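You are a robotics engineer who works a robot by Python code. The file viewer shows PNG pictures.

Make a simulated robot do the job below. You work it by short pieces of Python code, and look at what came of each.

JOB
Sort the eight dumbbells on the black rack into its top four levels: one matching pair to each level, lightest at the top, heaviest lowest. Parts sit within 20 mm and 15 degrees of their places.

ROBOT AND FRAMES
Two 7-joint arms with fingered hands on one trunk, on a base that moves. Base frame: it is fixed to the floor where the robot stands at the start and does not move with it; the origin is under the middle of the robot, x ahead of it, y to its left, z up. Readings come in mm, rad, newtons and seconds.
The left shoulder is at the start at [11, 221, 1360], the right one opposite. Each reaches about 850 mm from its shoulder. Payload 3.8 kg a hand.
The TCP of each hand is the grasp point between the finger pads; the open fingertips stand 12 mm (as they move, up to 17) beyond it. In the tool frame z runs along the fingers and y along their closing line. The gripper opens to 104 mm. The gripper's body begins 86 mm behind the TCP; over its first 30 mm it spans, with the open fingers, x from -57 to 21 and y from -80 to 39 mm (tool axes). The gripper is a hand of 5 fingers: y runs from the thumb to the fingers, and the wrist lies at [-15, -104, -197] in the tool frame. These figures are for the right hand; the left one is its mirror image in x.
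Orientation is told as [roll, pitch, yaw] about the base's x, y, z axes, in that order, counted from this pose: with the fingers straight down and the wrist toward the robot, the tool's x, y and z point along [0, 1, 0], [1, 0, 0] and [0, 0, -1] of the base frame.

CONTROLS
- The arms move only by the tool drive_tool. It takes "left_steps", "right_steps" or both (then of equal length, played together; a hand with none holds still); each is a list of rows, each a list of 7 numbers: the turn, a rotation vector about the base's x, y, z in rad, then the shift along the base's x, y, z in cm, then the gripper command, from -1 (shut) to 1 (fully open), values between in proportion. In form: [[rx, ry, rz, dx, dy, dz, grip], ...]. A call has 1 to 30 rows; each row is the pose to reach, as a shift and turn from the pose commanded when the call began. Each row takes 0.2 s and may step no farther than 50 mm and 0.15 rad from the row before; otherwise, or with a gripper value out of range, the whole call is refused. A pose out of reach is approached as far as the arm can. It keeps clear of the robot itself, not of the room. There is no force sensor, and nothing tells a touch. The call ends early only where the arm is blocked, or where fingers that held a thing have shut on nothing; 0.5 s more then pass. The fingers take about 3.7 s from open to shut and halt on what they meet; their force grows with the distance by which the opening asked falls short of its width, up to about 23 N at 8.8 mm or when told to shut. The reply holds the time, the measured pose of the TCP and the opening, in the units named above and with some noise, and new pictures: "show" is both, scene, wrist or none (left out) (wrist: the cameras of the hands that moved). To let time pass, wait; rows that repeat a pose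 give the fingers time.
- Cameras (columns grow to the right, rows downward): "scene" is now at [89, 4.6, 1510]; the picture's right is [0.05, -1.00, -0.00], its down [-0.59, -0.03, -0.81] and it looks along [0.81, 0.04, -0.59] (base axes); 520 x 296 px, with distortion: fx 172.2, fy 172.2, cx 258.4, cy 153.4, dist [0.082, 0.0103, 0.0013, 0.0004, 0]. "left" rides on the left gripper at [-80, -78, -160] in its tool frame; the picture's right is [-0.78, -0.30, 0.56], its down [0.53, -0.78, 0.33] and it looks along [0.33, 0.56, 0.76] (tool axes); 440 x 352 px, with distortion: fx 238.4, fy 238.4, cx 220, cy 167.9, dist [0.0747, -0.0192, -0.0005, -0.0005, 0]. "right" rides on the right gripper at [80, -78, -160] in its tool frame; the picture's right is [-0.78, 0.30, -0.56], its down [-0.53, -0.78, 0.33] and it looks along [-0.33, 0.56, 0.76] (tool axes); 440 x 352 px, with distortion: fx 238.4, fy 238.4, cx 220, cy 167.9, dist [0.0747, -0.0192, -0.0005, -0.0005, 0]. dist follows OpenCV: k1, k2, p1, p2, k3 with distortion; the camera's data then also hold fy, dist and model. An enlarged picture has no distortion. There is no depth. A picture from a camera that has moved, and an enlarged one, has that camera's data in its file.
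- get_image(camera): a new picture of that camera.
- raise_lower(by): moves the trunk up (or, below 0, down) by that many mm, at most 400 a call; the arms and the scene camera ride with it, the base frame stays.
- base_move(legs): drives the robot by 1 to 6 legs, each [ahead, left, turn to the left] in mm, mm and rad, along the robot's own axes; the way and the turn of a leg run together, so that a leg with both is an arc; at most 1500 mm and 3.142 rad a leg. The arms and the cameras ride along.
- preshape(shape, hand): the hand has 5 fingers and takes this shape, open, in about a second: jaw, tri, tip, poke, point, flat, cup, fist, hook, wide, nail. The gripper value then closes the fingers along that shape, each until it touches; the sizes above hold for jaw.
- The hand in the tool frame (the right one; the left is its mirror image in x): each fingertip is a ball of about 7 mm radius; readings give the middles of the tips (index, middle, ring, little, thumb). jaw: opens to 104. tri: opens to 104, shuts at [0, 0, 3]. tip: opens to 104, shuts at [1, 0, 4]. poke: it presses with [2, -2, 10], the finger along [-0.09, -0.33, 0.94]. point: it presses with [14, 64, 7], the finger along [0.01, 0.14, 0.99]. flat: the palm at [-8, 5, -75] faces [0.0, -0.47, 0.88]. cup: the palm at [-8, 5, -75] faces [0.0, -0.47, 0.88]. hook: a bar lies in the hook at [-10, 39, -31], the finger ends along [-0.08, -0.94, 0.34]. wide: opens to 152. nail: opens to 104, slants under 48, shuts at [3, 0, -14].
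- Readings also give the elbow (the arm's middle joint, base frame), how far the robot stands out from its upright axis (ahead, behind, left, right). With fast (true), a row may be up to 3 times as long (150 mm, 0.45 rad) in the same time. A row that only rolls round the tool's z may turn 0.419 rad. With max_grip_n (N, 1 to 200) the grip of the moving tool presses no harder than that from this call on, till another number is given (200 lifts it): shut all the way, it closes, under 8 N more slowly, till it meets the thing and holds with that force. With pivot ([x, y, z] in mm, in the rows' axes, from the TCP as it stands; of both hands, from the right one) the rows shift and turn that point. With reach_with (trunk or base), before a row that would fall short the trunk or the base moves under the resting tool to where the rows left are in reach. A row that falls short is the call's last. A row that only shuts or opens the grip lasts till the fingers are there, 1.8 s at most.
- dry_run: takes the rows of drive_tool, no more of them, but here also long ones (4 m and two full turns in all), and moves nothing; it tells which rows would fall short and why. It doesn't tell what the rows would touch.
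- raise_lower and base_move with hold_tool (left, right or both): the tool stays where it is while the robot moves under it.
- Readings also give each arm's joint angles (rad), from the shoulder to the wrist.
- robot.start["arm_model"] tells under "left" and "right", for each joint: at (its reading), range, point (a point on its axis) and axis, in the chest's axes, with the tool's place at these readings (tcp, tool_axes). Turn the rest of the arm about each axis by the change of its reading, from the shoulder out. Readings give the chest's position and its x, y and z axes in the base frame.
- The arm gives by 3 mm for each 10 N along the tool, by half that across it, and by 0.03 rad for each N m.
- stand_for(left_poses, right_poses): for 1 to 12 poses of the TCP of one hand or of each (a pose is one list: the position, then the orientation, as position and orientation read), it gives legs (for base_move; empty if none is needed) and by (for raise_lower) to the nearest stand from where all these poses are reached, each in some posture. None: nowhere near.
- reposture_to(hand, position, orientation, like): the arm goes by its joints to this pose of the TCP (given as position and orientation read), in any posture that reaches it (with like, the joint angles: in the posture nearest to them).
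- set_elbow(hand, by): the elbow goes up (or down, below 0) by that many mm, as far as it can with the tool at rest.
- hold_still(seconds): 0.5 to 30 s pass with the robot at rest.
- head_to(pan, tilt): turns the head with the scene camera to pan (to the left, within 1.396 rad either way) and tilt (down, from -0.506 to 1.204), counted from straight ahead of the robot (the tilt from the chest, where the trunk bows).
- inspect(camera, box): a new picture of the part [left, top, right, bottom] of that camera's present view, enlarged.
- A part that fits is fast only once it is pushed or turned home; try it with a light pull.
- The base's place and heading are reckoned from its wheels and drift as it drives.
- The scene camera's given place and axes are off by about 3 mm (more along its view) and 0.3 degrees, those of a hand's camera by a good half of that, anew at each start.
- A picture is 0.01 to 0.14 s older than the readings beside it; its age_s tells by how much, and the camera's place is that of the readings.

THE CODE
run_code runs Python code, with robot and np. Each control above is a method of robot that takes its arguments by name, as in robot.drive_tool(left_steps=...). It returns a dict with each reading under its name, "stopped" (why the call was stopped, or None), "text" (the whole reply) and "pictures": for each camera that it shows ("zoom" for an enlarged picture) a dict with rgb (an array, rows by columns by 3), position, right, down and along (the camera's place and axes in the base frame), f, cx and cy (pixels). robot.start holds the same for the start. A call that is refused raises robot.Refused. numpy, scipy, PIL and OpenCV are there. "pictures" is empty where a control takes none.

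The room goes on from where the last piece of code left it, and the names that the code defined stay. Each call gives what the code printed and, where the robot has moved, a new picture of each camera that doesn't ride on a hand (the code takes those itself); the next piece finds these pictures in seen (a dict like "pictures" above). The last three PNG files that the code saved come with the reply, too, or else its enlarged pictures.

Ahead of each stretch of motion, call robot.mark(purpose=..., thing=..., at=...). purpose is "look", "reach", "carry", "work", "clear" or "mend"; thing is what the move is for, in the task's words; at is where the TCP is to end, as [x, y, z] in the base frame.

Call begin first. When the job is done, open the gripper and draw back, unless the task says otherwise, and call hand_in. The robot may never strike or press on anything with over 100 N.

Request:
begin()

```text
The code runs in /workdir/runs/start0.
time: 0.0
left_position: [502.6, 358.8, 1491.0]
left_orientation: [-0.003, 0.001, 0.001]
left_opening: 103.6
left_shape: jaw
left_fingertips: [[-6.7, 57.8, 3.2], [10.3, 59.0, 3.6], [27.8, 60.0, -1.0], [43.3, 56.6, -19.0], [0.2, -59.3, 2.1]]
left_joint angles: [1.836, 0.88, -0.866, 1.293, 1.215, -1.878, 0.272]
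left_elbow: [202.4, 431.3, 1432.8]
right_position: [485.5, -83.2, 1493.3]
right_orientation: [0.0, -0.001, 0.0]
right_opening: 103.6
right_shape: jaw
right_fingertips: [[6.4, 57.8, 2.7], [-10.6, 58.8, 4.0], [-27.6, 59.0, -0.1], [-42.8, 58.0, -18.7], [0.5, -58.7, 3.3]]
right_joint angles: [1.957, 0.426, -1.066, 1.408, 1.255, -1.908, 0.867]
right_elbow: [264.8, -317.4, 1477.4]
trunk travel left (down, up): [-429.0, 27.0]
robot x, y, heading: [-1.7, -3.6, 0.0]
stands out: [578.0, 316.0, 504.0, 397.0]
chest position: [-28.5, -0.5, 1360.8]
chest axes: [[1.0, 0.0, -0.0028], [0.0, 1.0, -0.0001], [0.0028, 0.0001, 1.0]]
head pan, tilt: [0.051, 0.623]
at 0 s; pictures: scene
```

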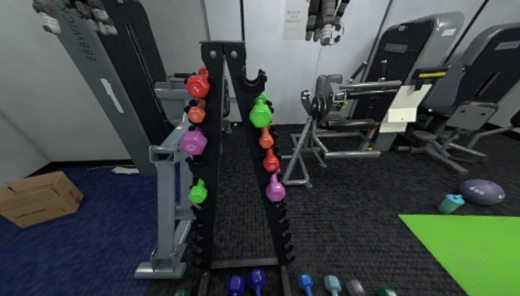

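```python
import numpy as np, cv2
from PIL import Image
print(robot.start.keys())
print(robot.start['arm_model'])
p=robot.start['pictures']['scene']
print({k:v for k,v in p.items() if k!='rgb'})
r=robot.inspect(camera='scene',box=[160,30,320,150])
print(r['text'])
z=r['pictures']['zoom']
print({k:v for k,v in z.items() if k!='rgb'}, z['rgb'].shape)
r2=robot.inspect(camera='scene',box=[160,120,320,240])
r3=robot.inspect(camera='scene',box=[140,176,400,296])
```

```text
dict_keys(['stopped', 'text', 'time', 'left_position', 'left_orientation', 'left_opening', 'left_shape', 'left_fingertips', 'left_joint angles', 'left_elbow', 'right_position', 'right_orientation', 'right_opening', 'right_shape', 'right_fingertips', 'right_joint angles', 'right_elbow', 'trunk travel left (down, up)', 'robot x, y, heading', 'stands out', 'chest position', 'chest axes', 'head pan, tilt', 'pictures', 'arm_model'])
{'left': {'at': [1.83644, 0.88034, -0.86586, 1.29381, 1.21457, -1.87867, 0.27297], 'range': [[-1.15192, 2.96706], [-0.40143, 2.56563], [-2.56563, 2.56563], [0.03491, 2.51327], [-2.86234, 2.86234], [-2.00713, 2.00713], [-3.00197, 3.00197]], 'point': [[39.7, 152.0, 0.3], [39.7, 221.0, 0.3], [93.5, 288.5, 14.9], [230.9, 431.8, 72.2], [302.8, 430.8, 154.2], [425.3, 373.7, 331.6], [458.5, 373.7, 287.7]], 'axis': [[0.0, -1.0, -0.0001], [-0.2628, -0.0001, 0.9649], [-0.6145, -0.771, -0.1674], [0.6822, -0.4127, -0.6036], [-0.5492, 0.2559, -0.7956], [-0.2146, -0.9632, -0.1617], [-0.6033, 0.0006, 0.7975]], 'slides': [False, False, False, False, False, False, False], 'tcp': [530.1, 358.6, 134.6], 'tool_axes': [[-0.0004, 1.0, -0.0011], [1.0, 0.0004, 0.0019], [0.0019, -0.0011, -1.0]]}, 'right': {'at': [1.95599, 0.42569, -1.06587, 1.40918, 1.25419, -1.90695, 0.86813], 'range': [[-1.15192, 2.96706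], [-0.40143, 2.56563], [-2.56563, 2.56563], [0.03491, 2.51327], [-2.86234, 2.86234], [-2.00713, 2.00713], [-3.00197, 3.00197]], 'point': [[39.7, -152.2, 0.2], [39.7, -221.2, 0.2], [113.6, -257.4, 30.2], [290.7, -318.2, 117.5], [344.7, -258.4, 191.0], [408.7, -97.8, 331.8], [441.9, -97.8, 288.0]], 'axis': [[0.0, -1.0, -0.0001], [0.3759, 0.0001, -0.9267], [0.844, -0.4129, 0.3423], [-0.5141, -0.4406, 0.736], [0.2869, 0.7203, 0.6316], [0.6081, -0.6463, 0.4609], [0.6041, 0.0001, -0.7969]], 'slides': [False, False, False, False, False, False, False], 'tcp': [513.7, -82.8, 134.9], 'tool_axes': [[0.0, 1.0, 0.0001], [1.0, 0.0, 0.0029], [0.0029, 0.0001, -1.0]]}}
{'position': array([  89. ,    4.6, 1510. ]), 'right': array([ 5.050e-02, -9.987e-01, -1.000e-04]), 'down': array([-0.5856, -0.0295, -0.8101]), 'along': array([ 0.809 ,  0.0409, -0.5864]), 'f': 172.2, 'cx': 258.4, 'cy': 153.4, 'fy': 172.2, 'dist': array([0.082 , 0.0103, 0.0013, 0.0004, 0.    ]), 'model': 'radial', 'age_s': 0.104}
2.56 times; it has an f, cx and cy of its own
{'position': array([  89. ,    4.6, 1510. ]), 'right': array([ 5.050e-02, -9.987e-01, -1.000e-04]), 'down': array([-0.5856, -0.0295, -0.8101]), 'along': array([ 0.809 ,  0.0409, -0.5864]), 'f': 440.9, 'cx': 304.7, 'cy': 303.9, 'age_s': 0.104} (295, 520, 3)
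at 0 s; pictures: 002_zoom.png, 003_zoom.png, 004_zoom.png
```

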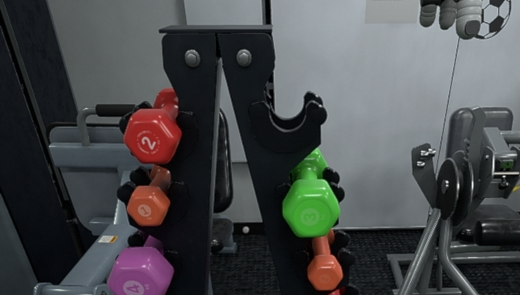

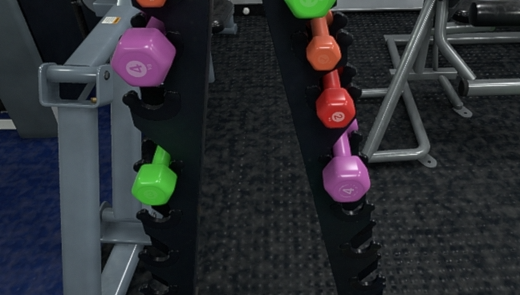

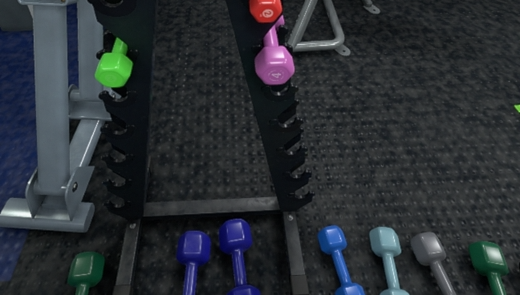

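```python
import os
def zoom(box,cam='scene'):
    r=robot.inspect(camera=cam,box=box)
    return r['pictures']['zoom']
def save(imgs,name,cols=2,scale=1):
    h=max(i.shape[0] for i in imgs); w=max(i.shape[1] for i in imgs)
    rows=(len(imgs)+cols-1)//cols
    M=np.zeros((rows*h,cols*w,3),np.uint8)
    for k,i in enumerate(imgs):
        M[(k//cols)*h:(k//cols)*h+i.shape[0],(k%cols)*w:(k%cols)*w+i.shape[1]]=i
    if scale!=1: M=cv2.resize(M,None,fx=scale,fy=scale,interpolation=cv2.INTER_CUBIC)
    Image.fromarray(M).save(name)
def gam(im,g=0.55): return (255*(im/255.)**g).astype(np.uint8)
cs=[(197,84),(197,112),(194,142),(198,192),(260,112),(266,140),(271,161),(275,189)]
Z0=[zoom([c[0]-35,c[1]-20,c[0]+35,c[1]+20]) for c in cs]
save([gam(z['rgb'],0.7) for z in Z0[:4]],'a.png',scale=1.5)
save([gam(z['rgb'],0.7) for z in Z0[4:]],'b.png',scale=1.5)
for z in Z0: print(z['f'],z['cx'],z['cy'],z['rgb'].shape)
```

```text
1288.4 706.5 654.2 (295, 520, 3)
1275.4 704.6 450.0 (295, 520, 3)
1275.4 726.9 231.5 (295, 520, 3)
1278.1 698.1 -134.4 (295, 520, 3)
1284.9 248.2 454.0 (295, 520, 3)
1275.4 204.2 246.4 (295, 520, 3)
1275.4 167.6 91.6 (295, 520, 3)
1285.9 137.4 -115.3 (295, 520, 3)
at 0 s; pictures: a.png, b.png
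```

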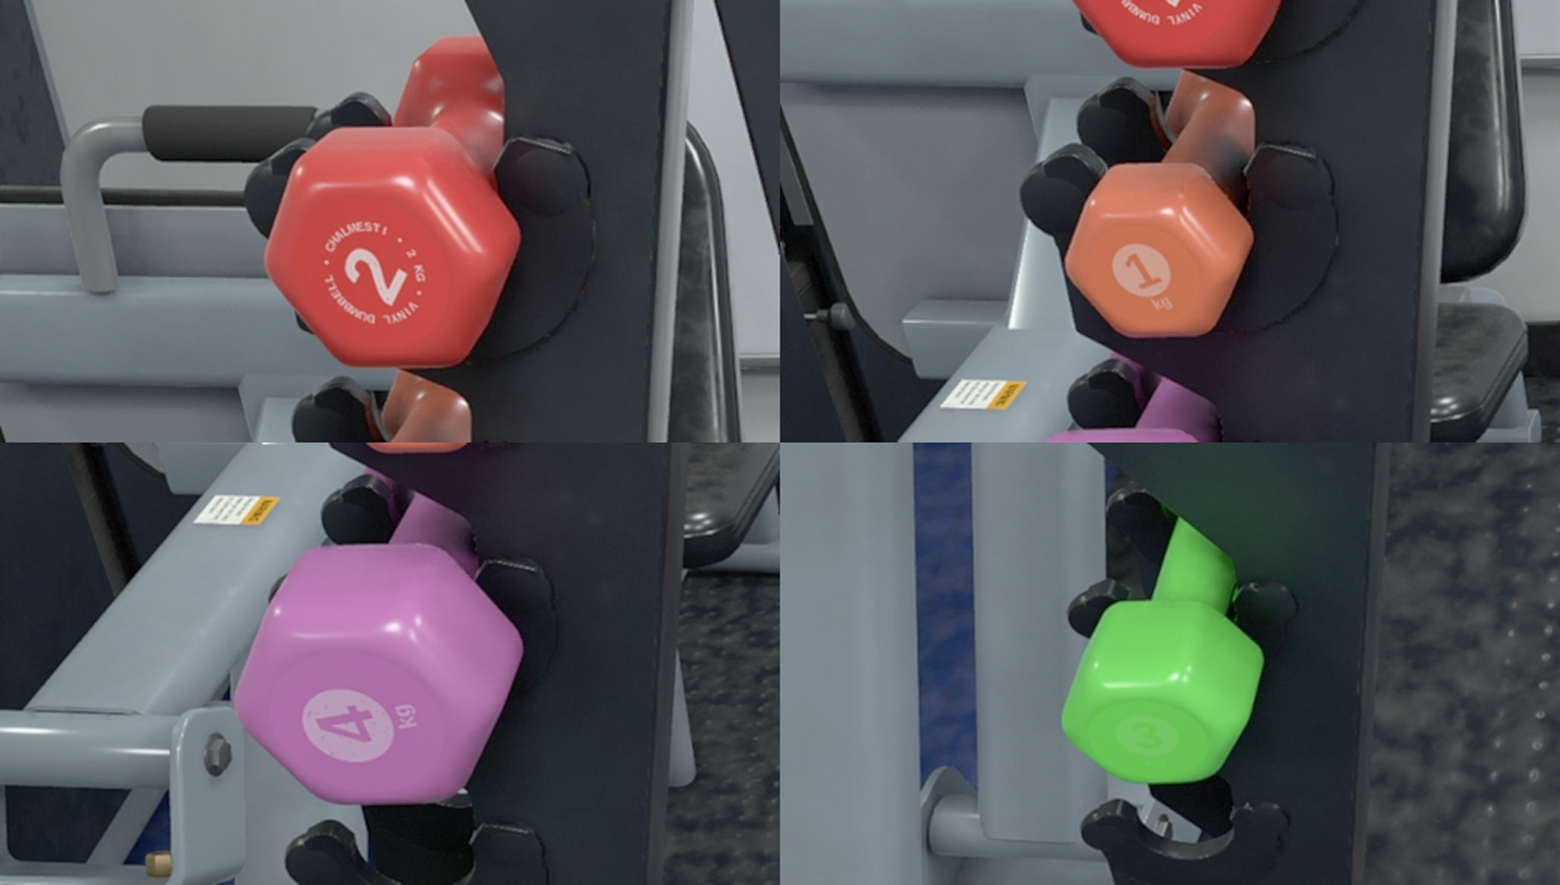

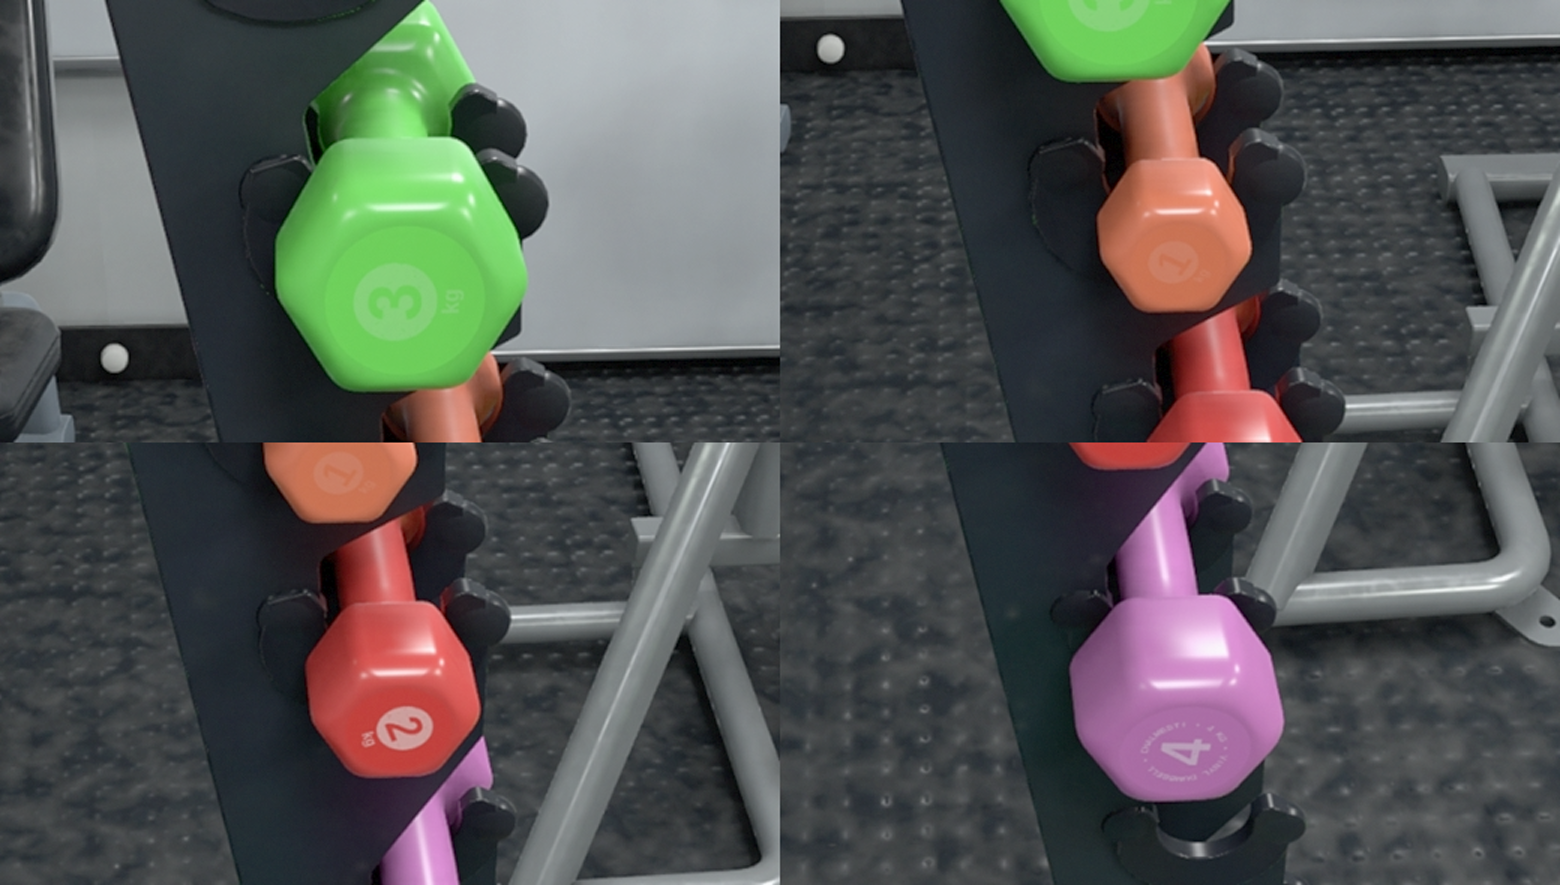

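```python
L=robot.get_image(camera='left')['pictures']['left']; R=robot.get_image(camera='right')['pictures']['right']
for p in (L,R): print({k:v for k,v in p.items() if k!='rgb'})
save([gam(L['rgb'],0.7),gam(R['rgb'],0.7)],'a.png',scale=2)
def mosaic(cam,box,S=6,tile=None):
    # undistorted virtual picture at S times
    base=robot.get_image(camera=cam)['pictures'][cam]
    H,W=base['rgb'].shape[:2]
    tw,th=W/S,H/S
    f=base['f']*S
    K=np.array([[base['f'],0,base['cx']],[0,base['f'],base['cy']],[0,0,1]])
    pts=np.array([[box[0],box[1]],[box[2],box[1]],[box[0],box[3]],[box[2],box[3]]],float).reshape(-1,1,2)
    u=cv2.undistortPoints(pts,K,base['dist']).reshape(-1,2)
    x0,y0=u.min(0)*f; x1,y1=u.max(0)*f
    w,h=int(x1-x0),int(y1-y0)
    acc=np.zeros((h,w,3)); wt=np.zeros((h,w))
    nx=max(1,int(np.ceil((box[2]-box[0]-tw)/(tw*0.8)))+1); ny=max(1,int(np.ceil((box[3]-box[1]-th)/(th*0.8)))+1)
    for yy in np.linspace(box[1],max(box[1],box[3]-th),ny):
        for xx in np.linspace(box[0],max(box[0],box[2]-tw),nx):
            z=zoom([int(xx),int(yy),min(W,int(xx+tw)),min(H,int(yy+th))],cam)
            s=f/z['f']
            M=np.array([[s,0,-s*z['cx']-x0],[0,s,-s*z['cy']-y0]])
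            hh,ww=z['rgb'].shape[:2]
            m=np.outer(np.minimum(np.arange(hh),np.arange(hh)[::-1]),np.minimum(np.arange(ww),np.arange(ww)[::-1])).astype(float)
            a=cv2.warpAffine(z['rgb'].astype(np.float32),M,(w,h),flags=cv2.INTER_LINEAR,borderMode=cv2.BORDER_REPLICATE)
            mm=cv2.warpAffine(m,M,(w,h))
            acc+=a*mm[...,None]; wt+=mm
    out={k:base[k] for k in ('position','right','down','along')}
    out.update(rgb=np.clip(acc/np.maximum(wt,1e-6)[...,None],0,255).astype(np.uint8),f=f,cx=-x0,cy=-y0)
    return out
import time
t=time.time()
M0=mosaic('scene',[165,30,315,296])
print(time.time()-t,M0['rgb'].shape,M0['f'],M0['cx'],M0['cy'])
Image.fromarray(gam(M0['rgb'],0.55)).save('b.png')
```

```text
{'position': array([ 422.9,  279. , 1652.9]), 'right': array([-0.296 , -0.777 , -0.5555]), 'down': array([-0.7775,  0.5339, -0.3324]), 'along': array([ 0.5549,  0.3335, -0.7622]), 'f': 238.4, 'cx': 220.0, 'cy': 167.9, 'fy': 238.4, 'dist': array([ 0.0747, -0.0192, -0.0005, -0.0005,  0.    ]), 'model': 'radial', 'age_s': 0.112}
{'position': array([ 408.1,   -2.2, 1653. ]), 'right': array([ 0.2969, -0.7756,  0.557 ]), 'down': array([-0.7766, -0.5356, -0.3317]), 'along': array([ 0.5557, -0.3341, -0.7613]), 'f': 238.4, 'cx': 220.0, 'cy': 167.9, 'fy': 238.4, 'dist': array([ 0.0747, -0.0192, -0.0005, -0.0005,  0.    ]), 'model': 'radial', 'age_s': 0.109}
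7.726835489273071 (1509, 851, 3) 1033.1999999999998 527.9689686828413 707.0587796485572
at 0 s; pictures: a.png, b.png
```

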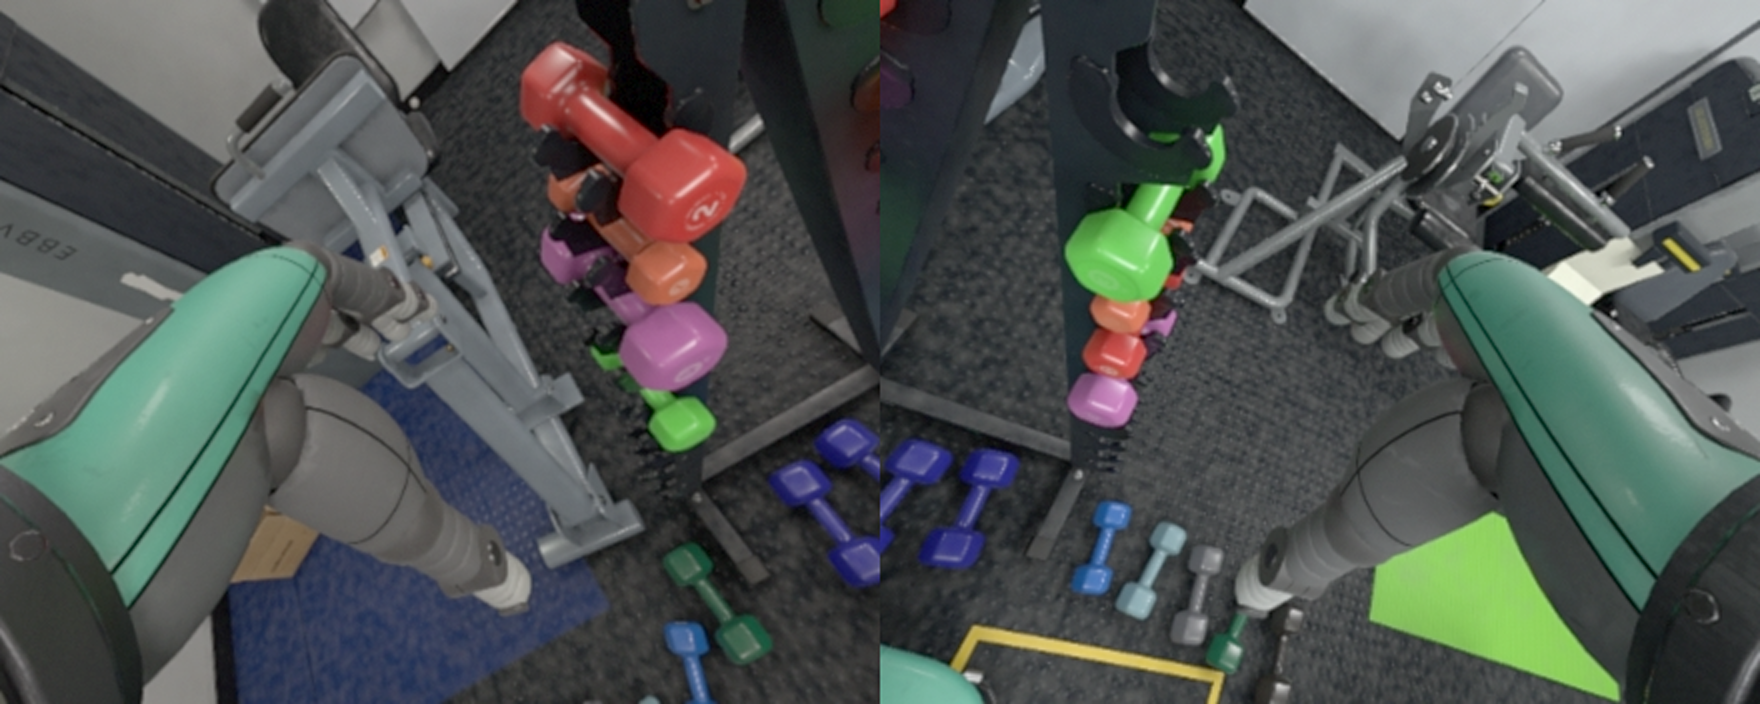

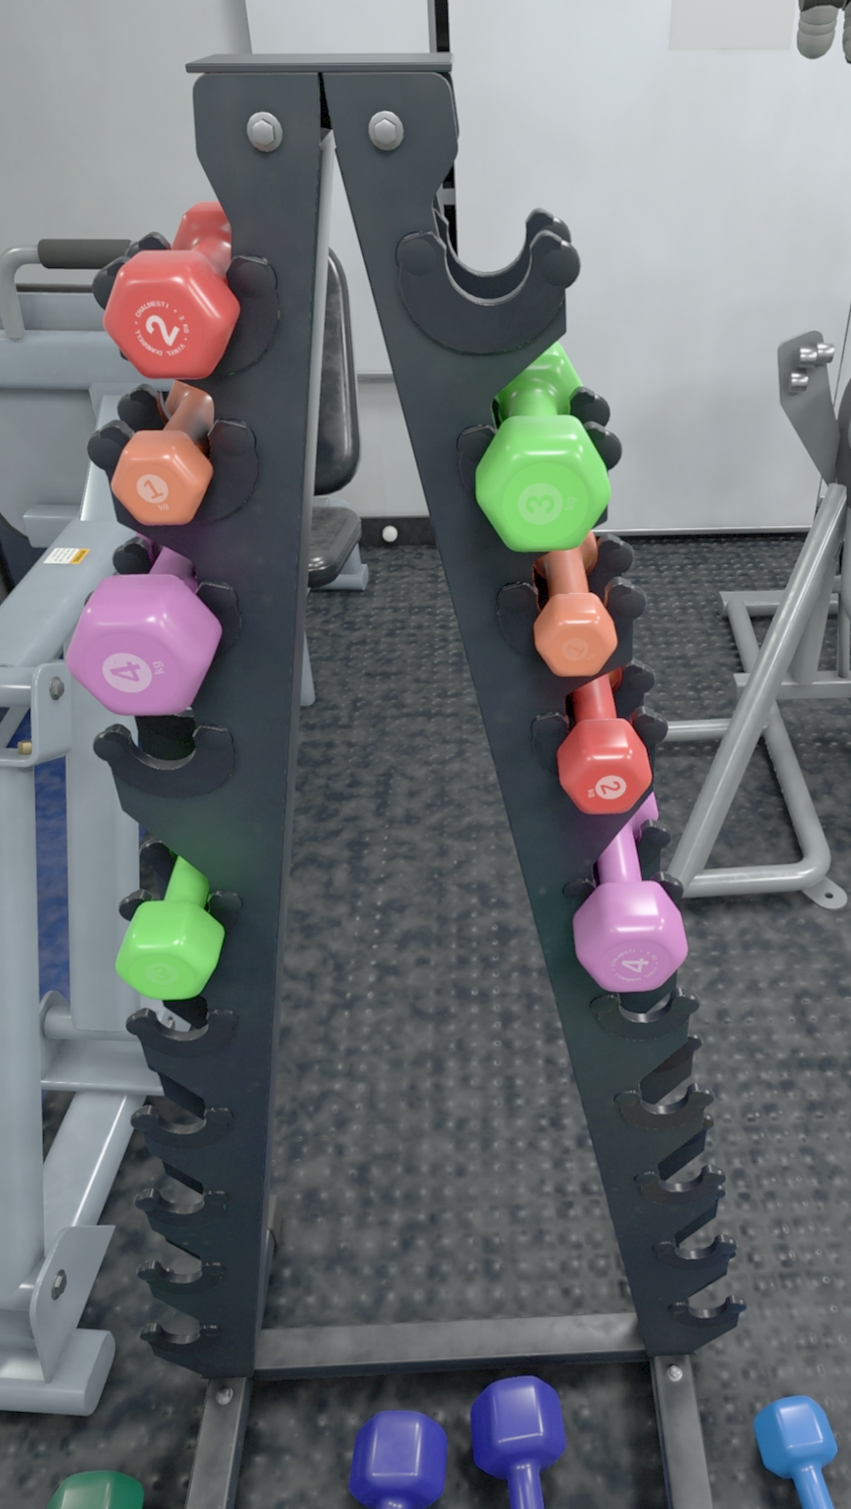

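```python
ML=mosaic('left',[250,0,440,300],S=5)
MR=mosaic('right',[0,0,200,300],S=5)
for m in (ML,MR): print(m['rgb'].shape,m['f'],m['cx'],m['cy'],m['position'],m['along'])
Image.fromarray(gam(ML['rgb'],0.5)).save('a.png')
Image.fromarray(gam(MR['rgb'],0.5)).save('b.png')
```

```text
(1460, 897, 3) 1192.0 -145.62474592844035 813.1832911667443 [ 422.9  279.  1652.9] [ 0.5549  0.3335 -0.7622]
(1460, 943, 3) 1192.0 1039.9547507949005 813.3884948624176 [ 408.1   -2.2 1653. ] [ 0.5557 -0.3341 -0.7613]
at 0 s; pictures: a.png, b.png
```

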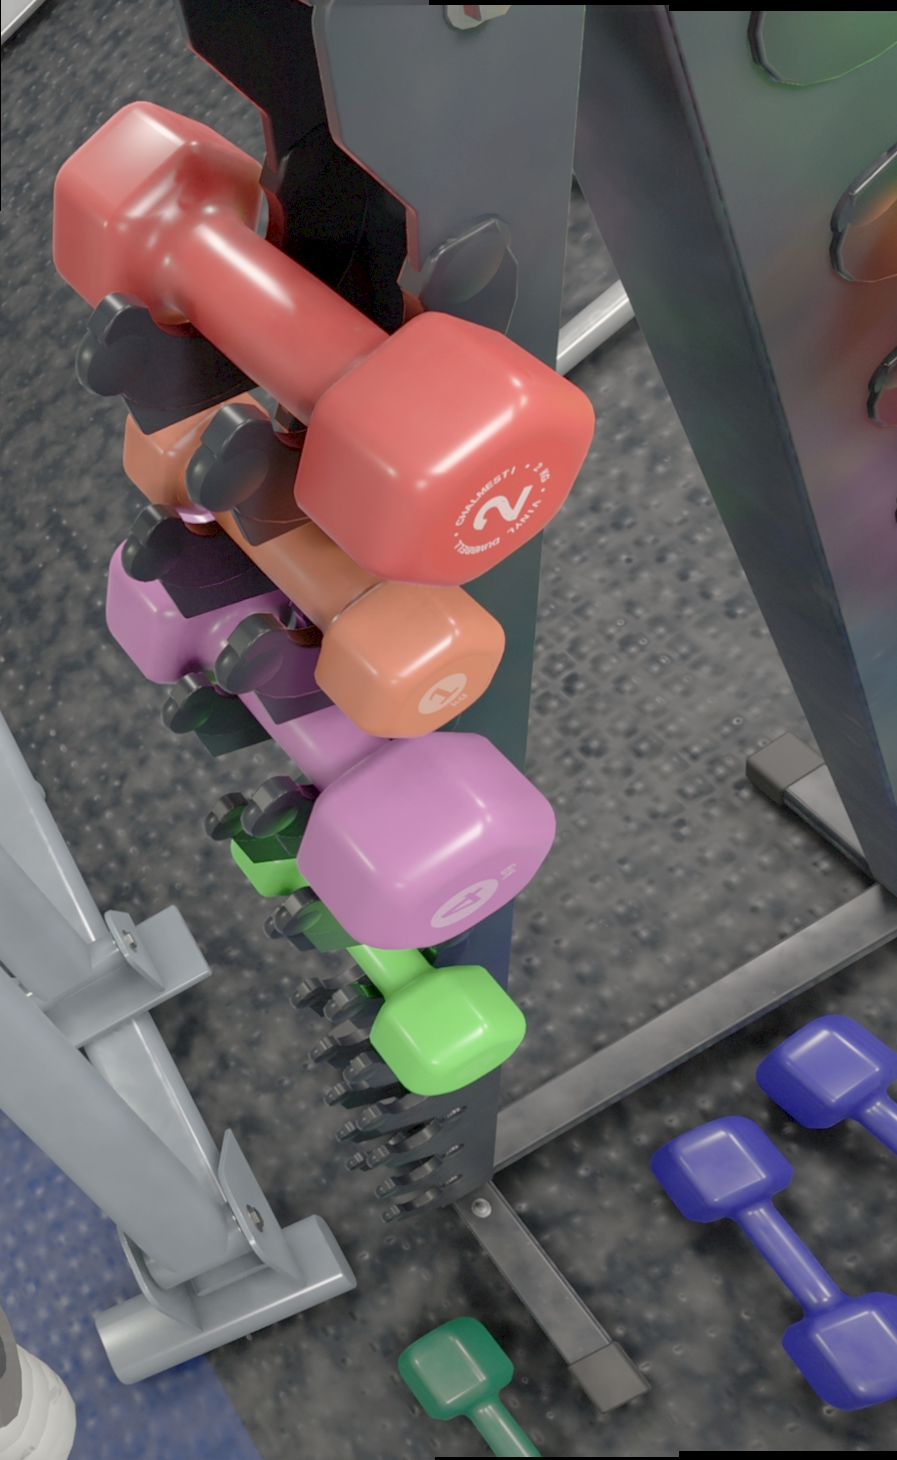

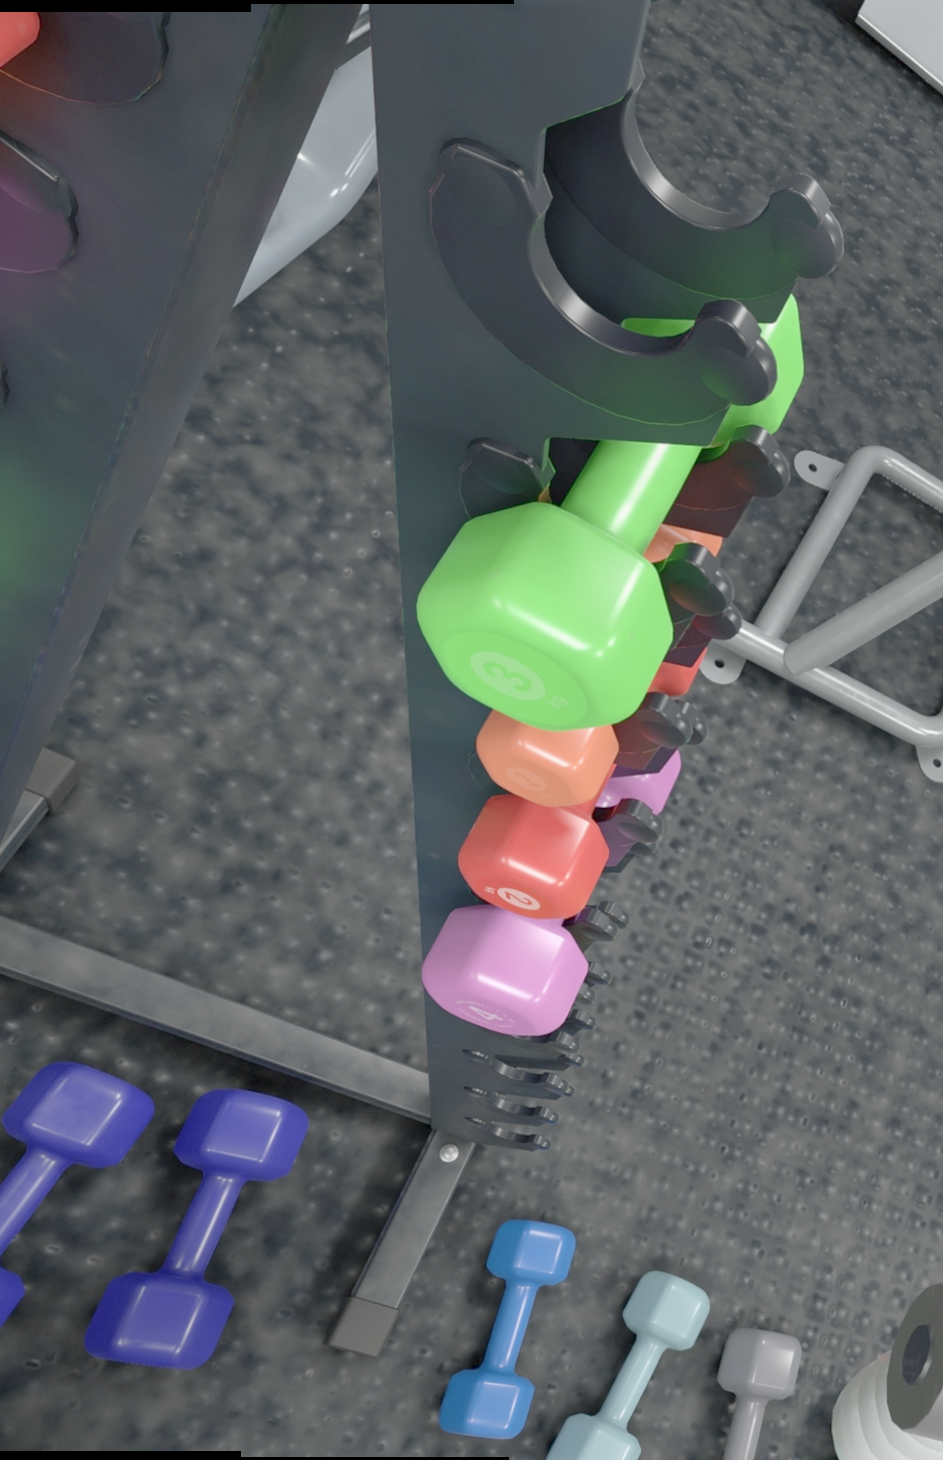

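```python
np.set_printoptions(precision=1,suppress=True,linewidth=160)
def ray(c,uv):
    d=c['along']+c['right']*(uv[0]-c['cx'])/c['f']+c['down']*(uv[1]-c['cy'])/c['f']
    return np.array(c['position'],float),d/np.linalg.norm(d)
def tri(*obs):
    A=np.zeros((3,3));b=np.zeros(3);rs=[]
    for c,uv in obs:
        o,d=ray(c,uv);P=np.eye(3)-np.outer(d,d);A+=P;b+=P@o;rs.append((o,P))
    X=np.linalg.solve(A,b)
    return X,np.array([np.linalg.norm(P@(X-o)) for o,P in rs])
def proj(c,X):
    d=np.asarray(X,float)-c['position']; z=d@c['along']
    return np.stack([c['cx']+c['f']*(d@c['right'])/z,c['cy']+c['f']*(d@c['down'])/z],-1)
for n,a,c,b in [('L1',(163,329),ML,(502,512)),('L2',(152,489),ML,(442,694)),('L3',(127,673),ML,(464,903)),('L5',(161,973),ML,(475,1065)),
 ('R2',(540,503),MR,(507,678)),('R3',(574,649),MR,(526,778)),('R4',(611,787),MR,(519,897)),('R5',(635,965),MR,(484,1013)),
 ('boltL',(225,1395),ML,(481,1208)),('boltR',(675,1372),MR,(449,1152)),
 ('R1 front lowcorner',(566,334),MR,(711,446)),('R1 front knob',(560,265),MR,(738,368)),('R1 front lip top',(548,233),MR,(722,308)),('R1 rear lip top',(540,211),MR,(797,185)),
 ('L2 front knob',(103,449),ML,(243,662)),('L2 rear knob',(134,407),ML,(150,552)),('L4 front knob',(108,745),ML,(262,817)),
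 ]:
    print(n,*tri((M0,a),(c,b)))
```

```text
L1 [ 599.3  211.3 1362. ] [1.5 1.5]
L2 [ 607.9  239.  1273.5] [1.3 1.3]
L3 [ 579.6  267.  1169.5] [1.7 1.7]
L5 [583.7 306.1 894.7] [1.5 1.5]
R2 [ 609.1   25.5 1270.4] [1.2 1.2]
R3 [ 630.9    4.6 1162.9] [1.2 1.2]
R4 [ 622.8  -22.7 1058.7] [1.6 1.6]
R5 [610.3 -47.9 894.6] [2. 2.]
boltL [622.2 420.6  22.8] [1.3 1.3]
boltR [ 678.2 -152.6   24.9] [4. 4.]
R1 front lowcorner [ 683.4   14.2 1339.2] [1. 1.]
R1 front knob [ 682.2   18.6 1376.1] [1.4 1.4]
R1 front lip top [ 680.2   27.7 1392.8] [3.9 3.9]
R1 rear lip top [ 745.4   34.1 1391.6] [3.4 3.4]
L2 front knob [ 655.9  283.7 1276.7] [0.6 0.6]
L2 rear knob [ 719.   288.6 1278.7] [1.5 1.5]
L4 front knob [ 701.7  338.7 1032.6] [19.9 19.9]
at 0 s; pictures: none, as the robot has not moved
```

```python
yaw0=np.radians(5.7)
U=np.array([np.cos(yaw0),np.sin(yaw0),0]);V=np.array([-np.sin(yaw0),np.cos(yaw0),0]);Zv=np.array([0,0,1.])
O=np.array([672.,140,0])
def W(u,v,z): return O+u*U+v*V+z*Zv
def toR(X): d=np.asarray(X)-O; return np.stack([d@U,d@V,d@Zv],-1)
def rect(c,u,vr,zr,s=2,grid=20,g=0.5):
    vs=np.arange(vr[1],vr[0],-1/s); zs=np.arange(zr[1],zr[0],-1/s)
    P=O+u*U+vs[None,:,None]*V+zs[:,None,None]*Zv
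    uv=proj(c,P).astype(np.float32)
    im=cv2.remap(gam(c['rgb'],g),uv[...,0],uv[...,1],cv2.INTER_CUBIC)
    if grid:
        ov=im.copy()
        for v in np.arange(np.ceil(vr[0]/grid)*grid,vr[1],grid):
            x=int(round((vr[1]-v)*s)); cv2.line(ov,(x,0),(x,im.shape[0]),(255,255,0),1)
        for z in np.arange(np.ceil(zr[0]/grid)*grid,zr[1],grid):
            y=int(round((zr[1]-z)*s)); cv2.line(ov,(0,y),(im.shape[1],y),(255,255,0),1)
        im=cv2.addWeighted(im,0.8,ov,0.2,0)
        for v in np.arange(np.ceil(vr[0]/grid)*grid,vr[1],grid):
            x=int(round((vr[1]-v)*s)); cv2.putText(im,str(int(v)),(x-12,10),0,0.35,(255,0,0),1)
        for z in np.arange(np.ceil(zr[0]/grid)*grid,zr[1],grid):
            y=int(round((zr[1]-z)*s)); cv2.putText(im,str(int(z)),(0,y+3),0,0.35,(255,0,0),1)
    return im
Image.fromarray(rect(M0,0,(-260,260),(820,1540),s=2)).save('a.png')
save([rect(ML,0,(0,260),(1000,1540),s=2.5),rect(MR,0,(-260,0),(1000,1540),s=2.5)],'b.png')
```

```text
at 0 s; pictures: a.png, b.png
```

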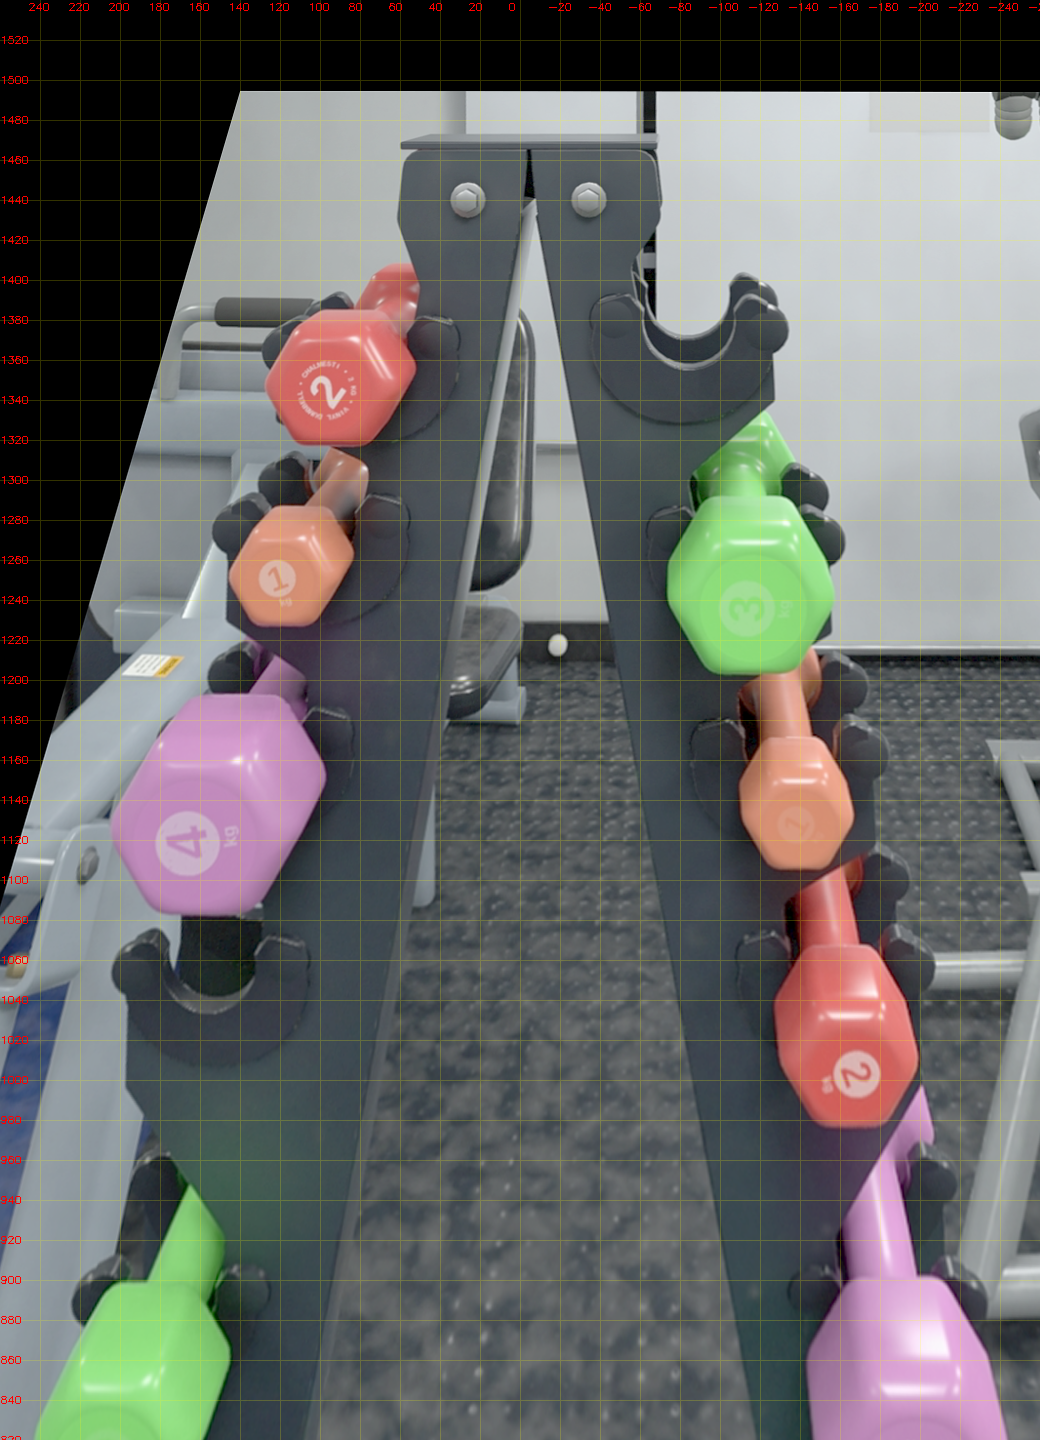

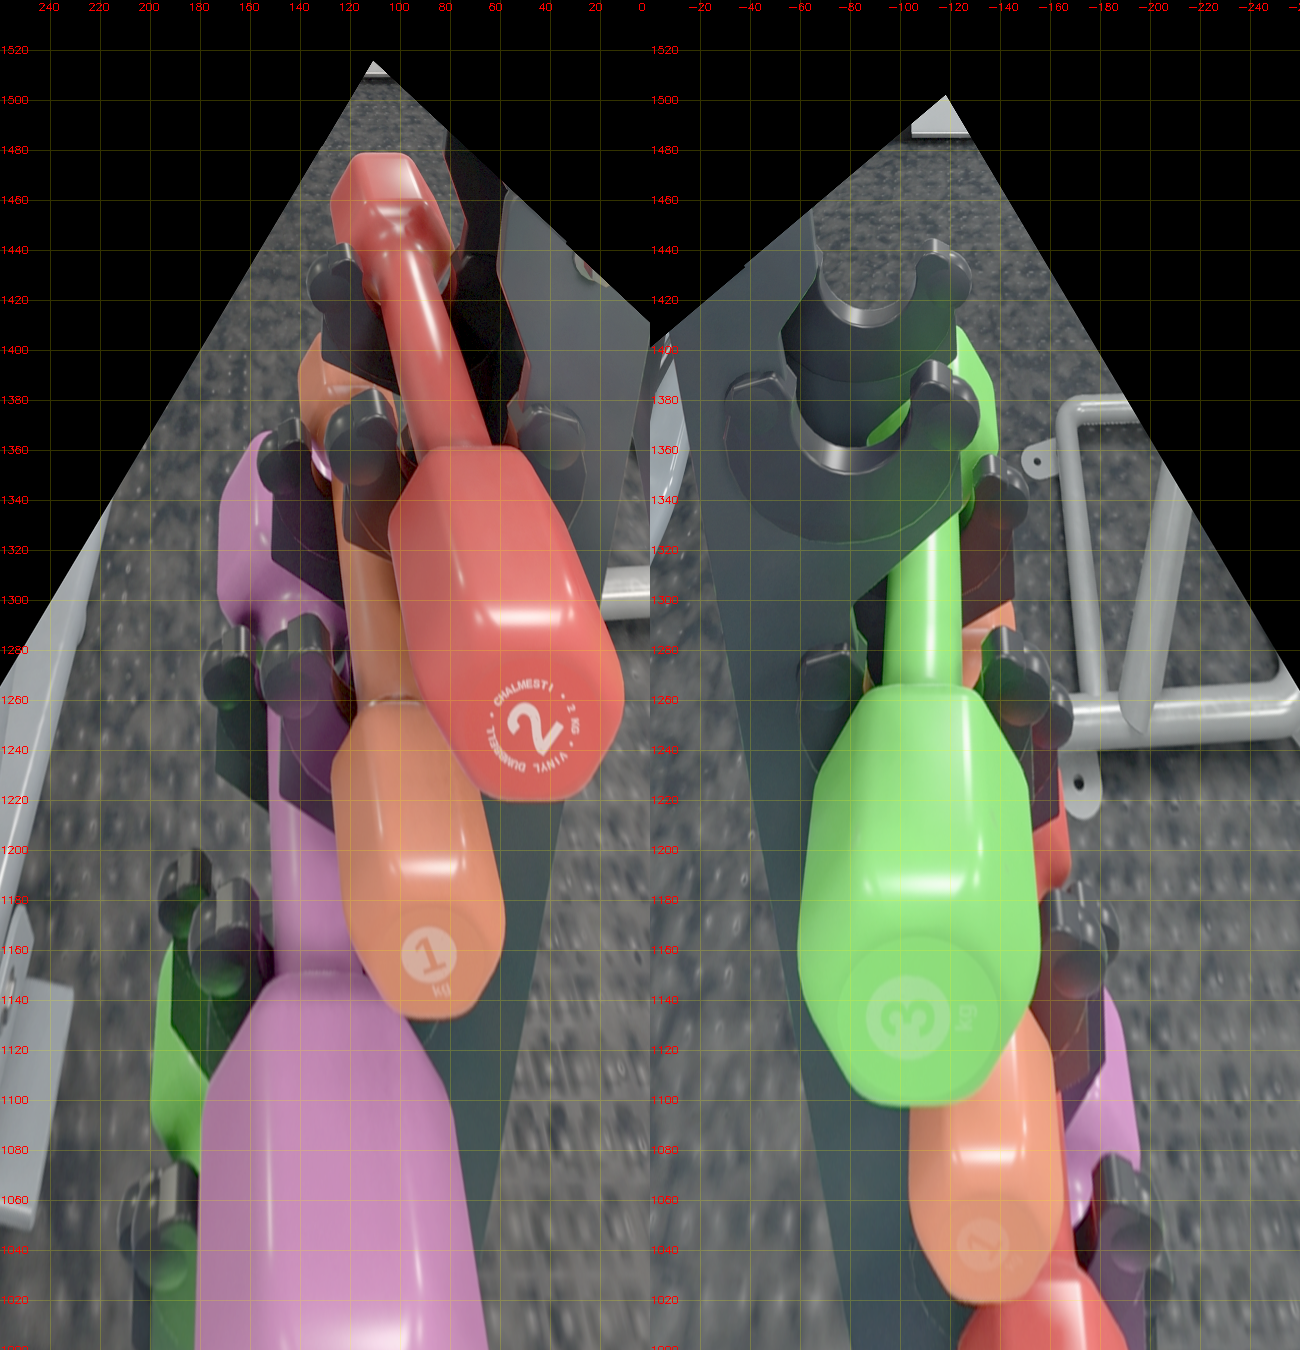

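```python
MR2=mosaic('right',[0,200,300,352],S=4)
ML2=mosaic('left',[80,0,440,352],S=3)
M1=mosaic('scene',[100,40,260,296],S=5)
Image.fromarray(gam(MR2['rgb'],0.6)).save('a.png')
Image.fromarray(gam(ML2['rgb'],0.6)).save('b.png')
Image.fromarray(gam(M1['rgb'],0.6)).save('c.png')
r=robot.get_image(camera='scene');print(r.keys());print(r['text'])
```

```text
dict_keys(['stopped', 'text', 'taken', 'pictures'])
taken
at 0 s; pictures: a.png, b.png, c.png
```

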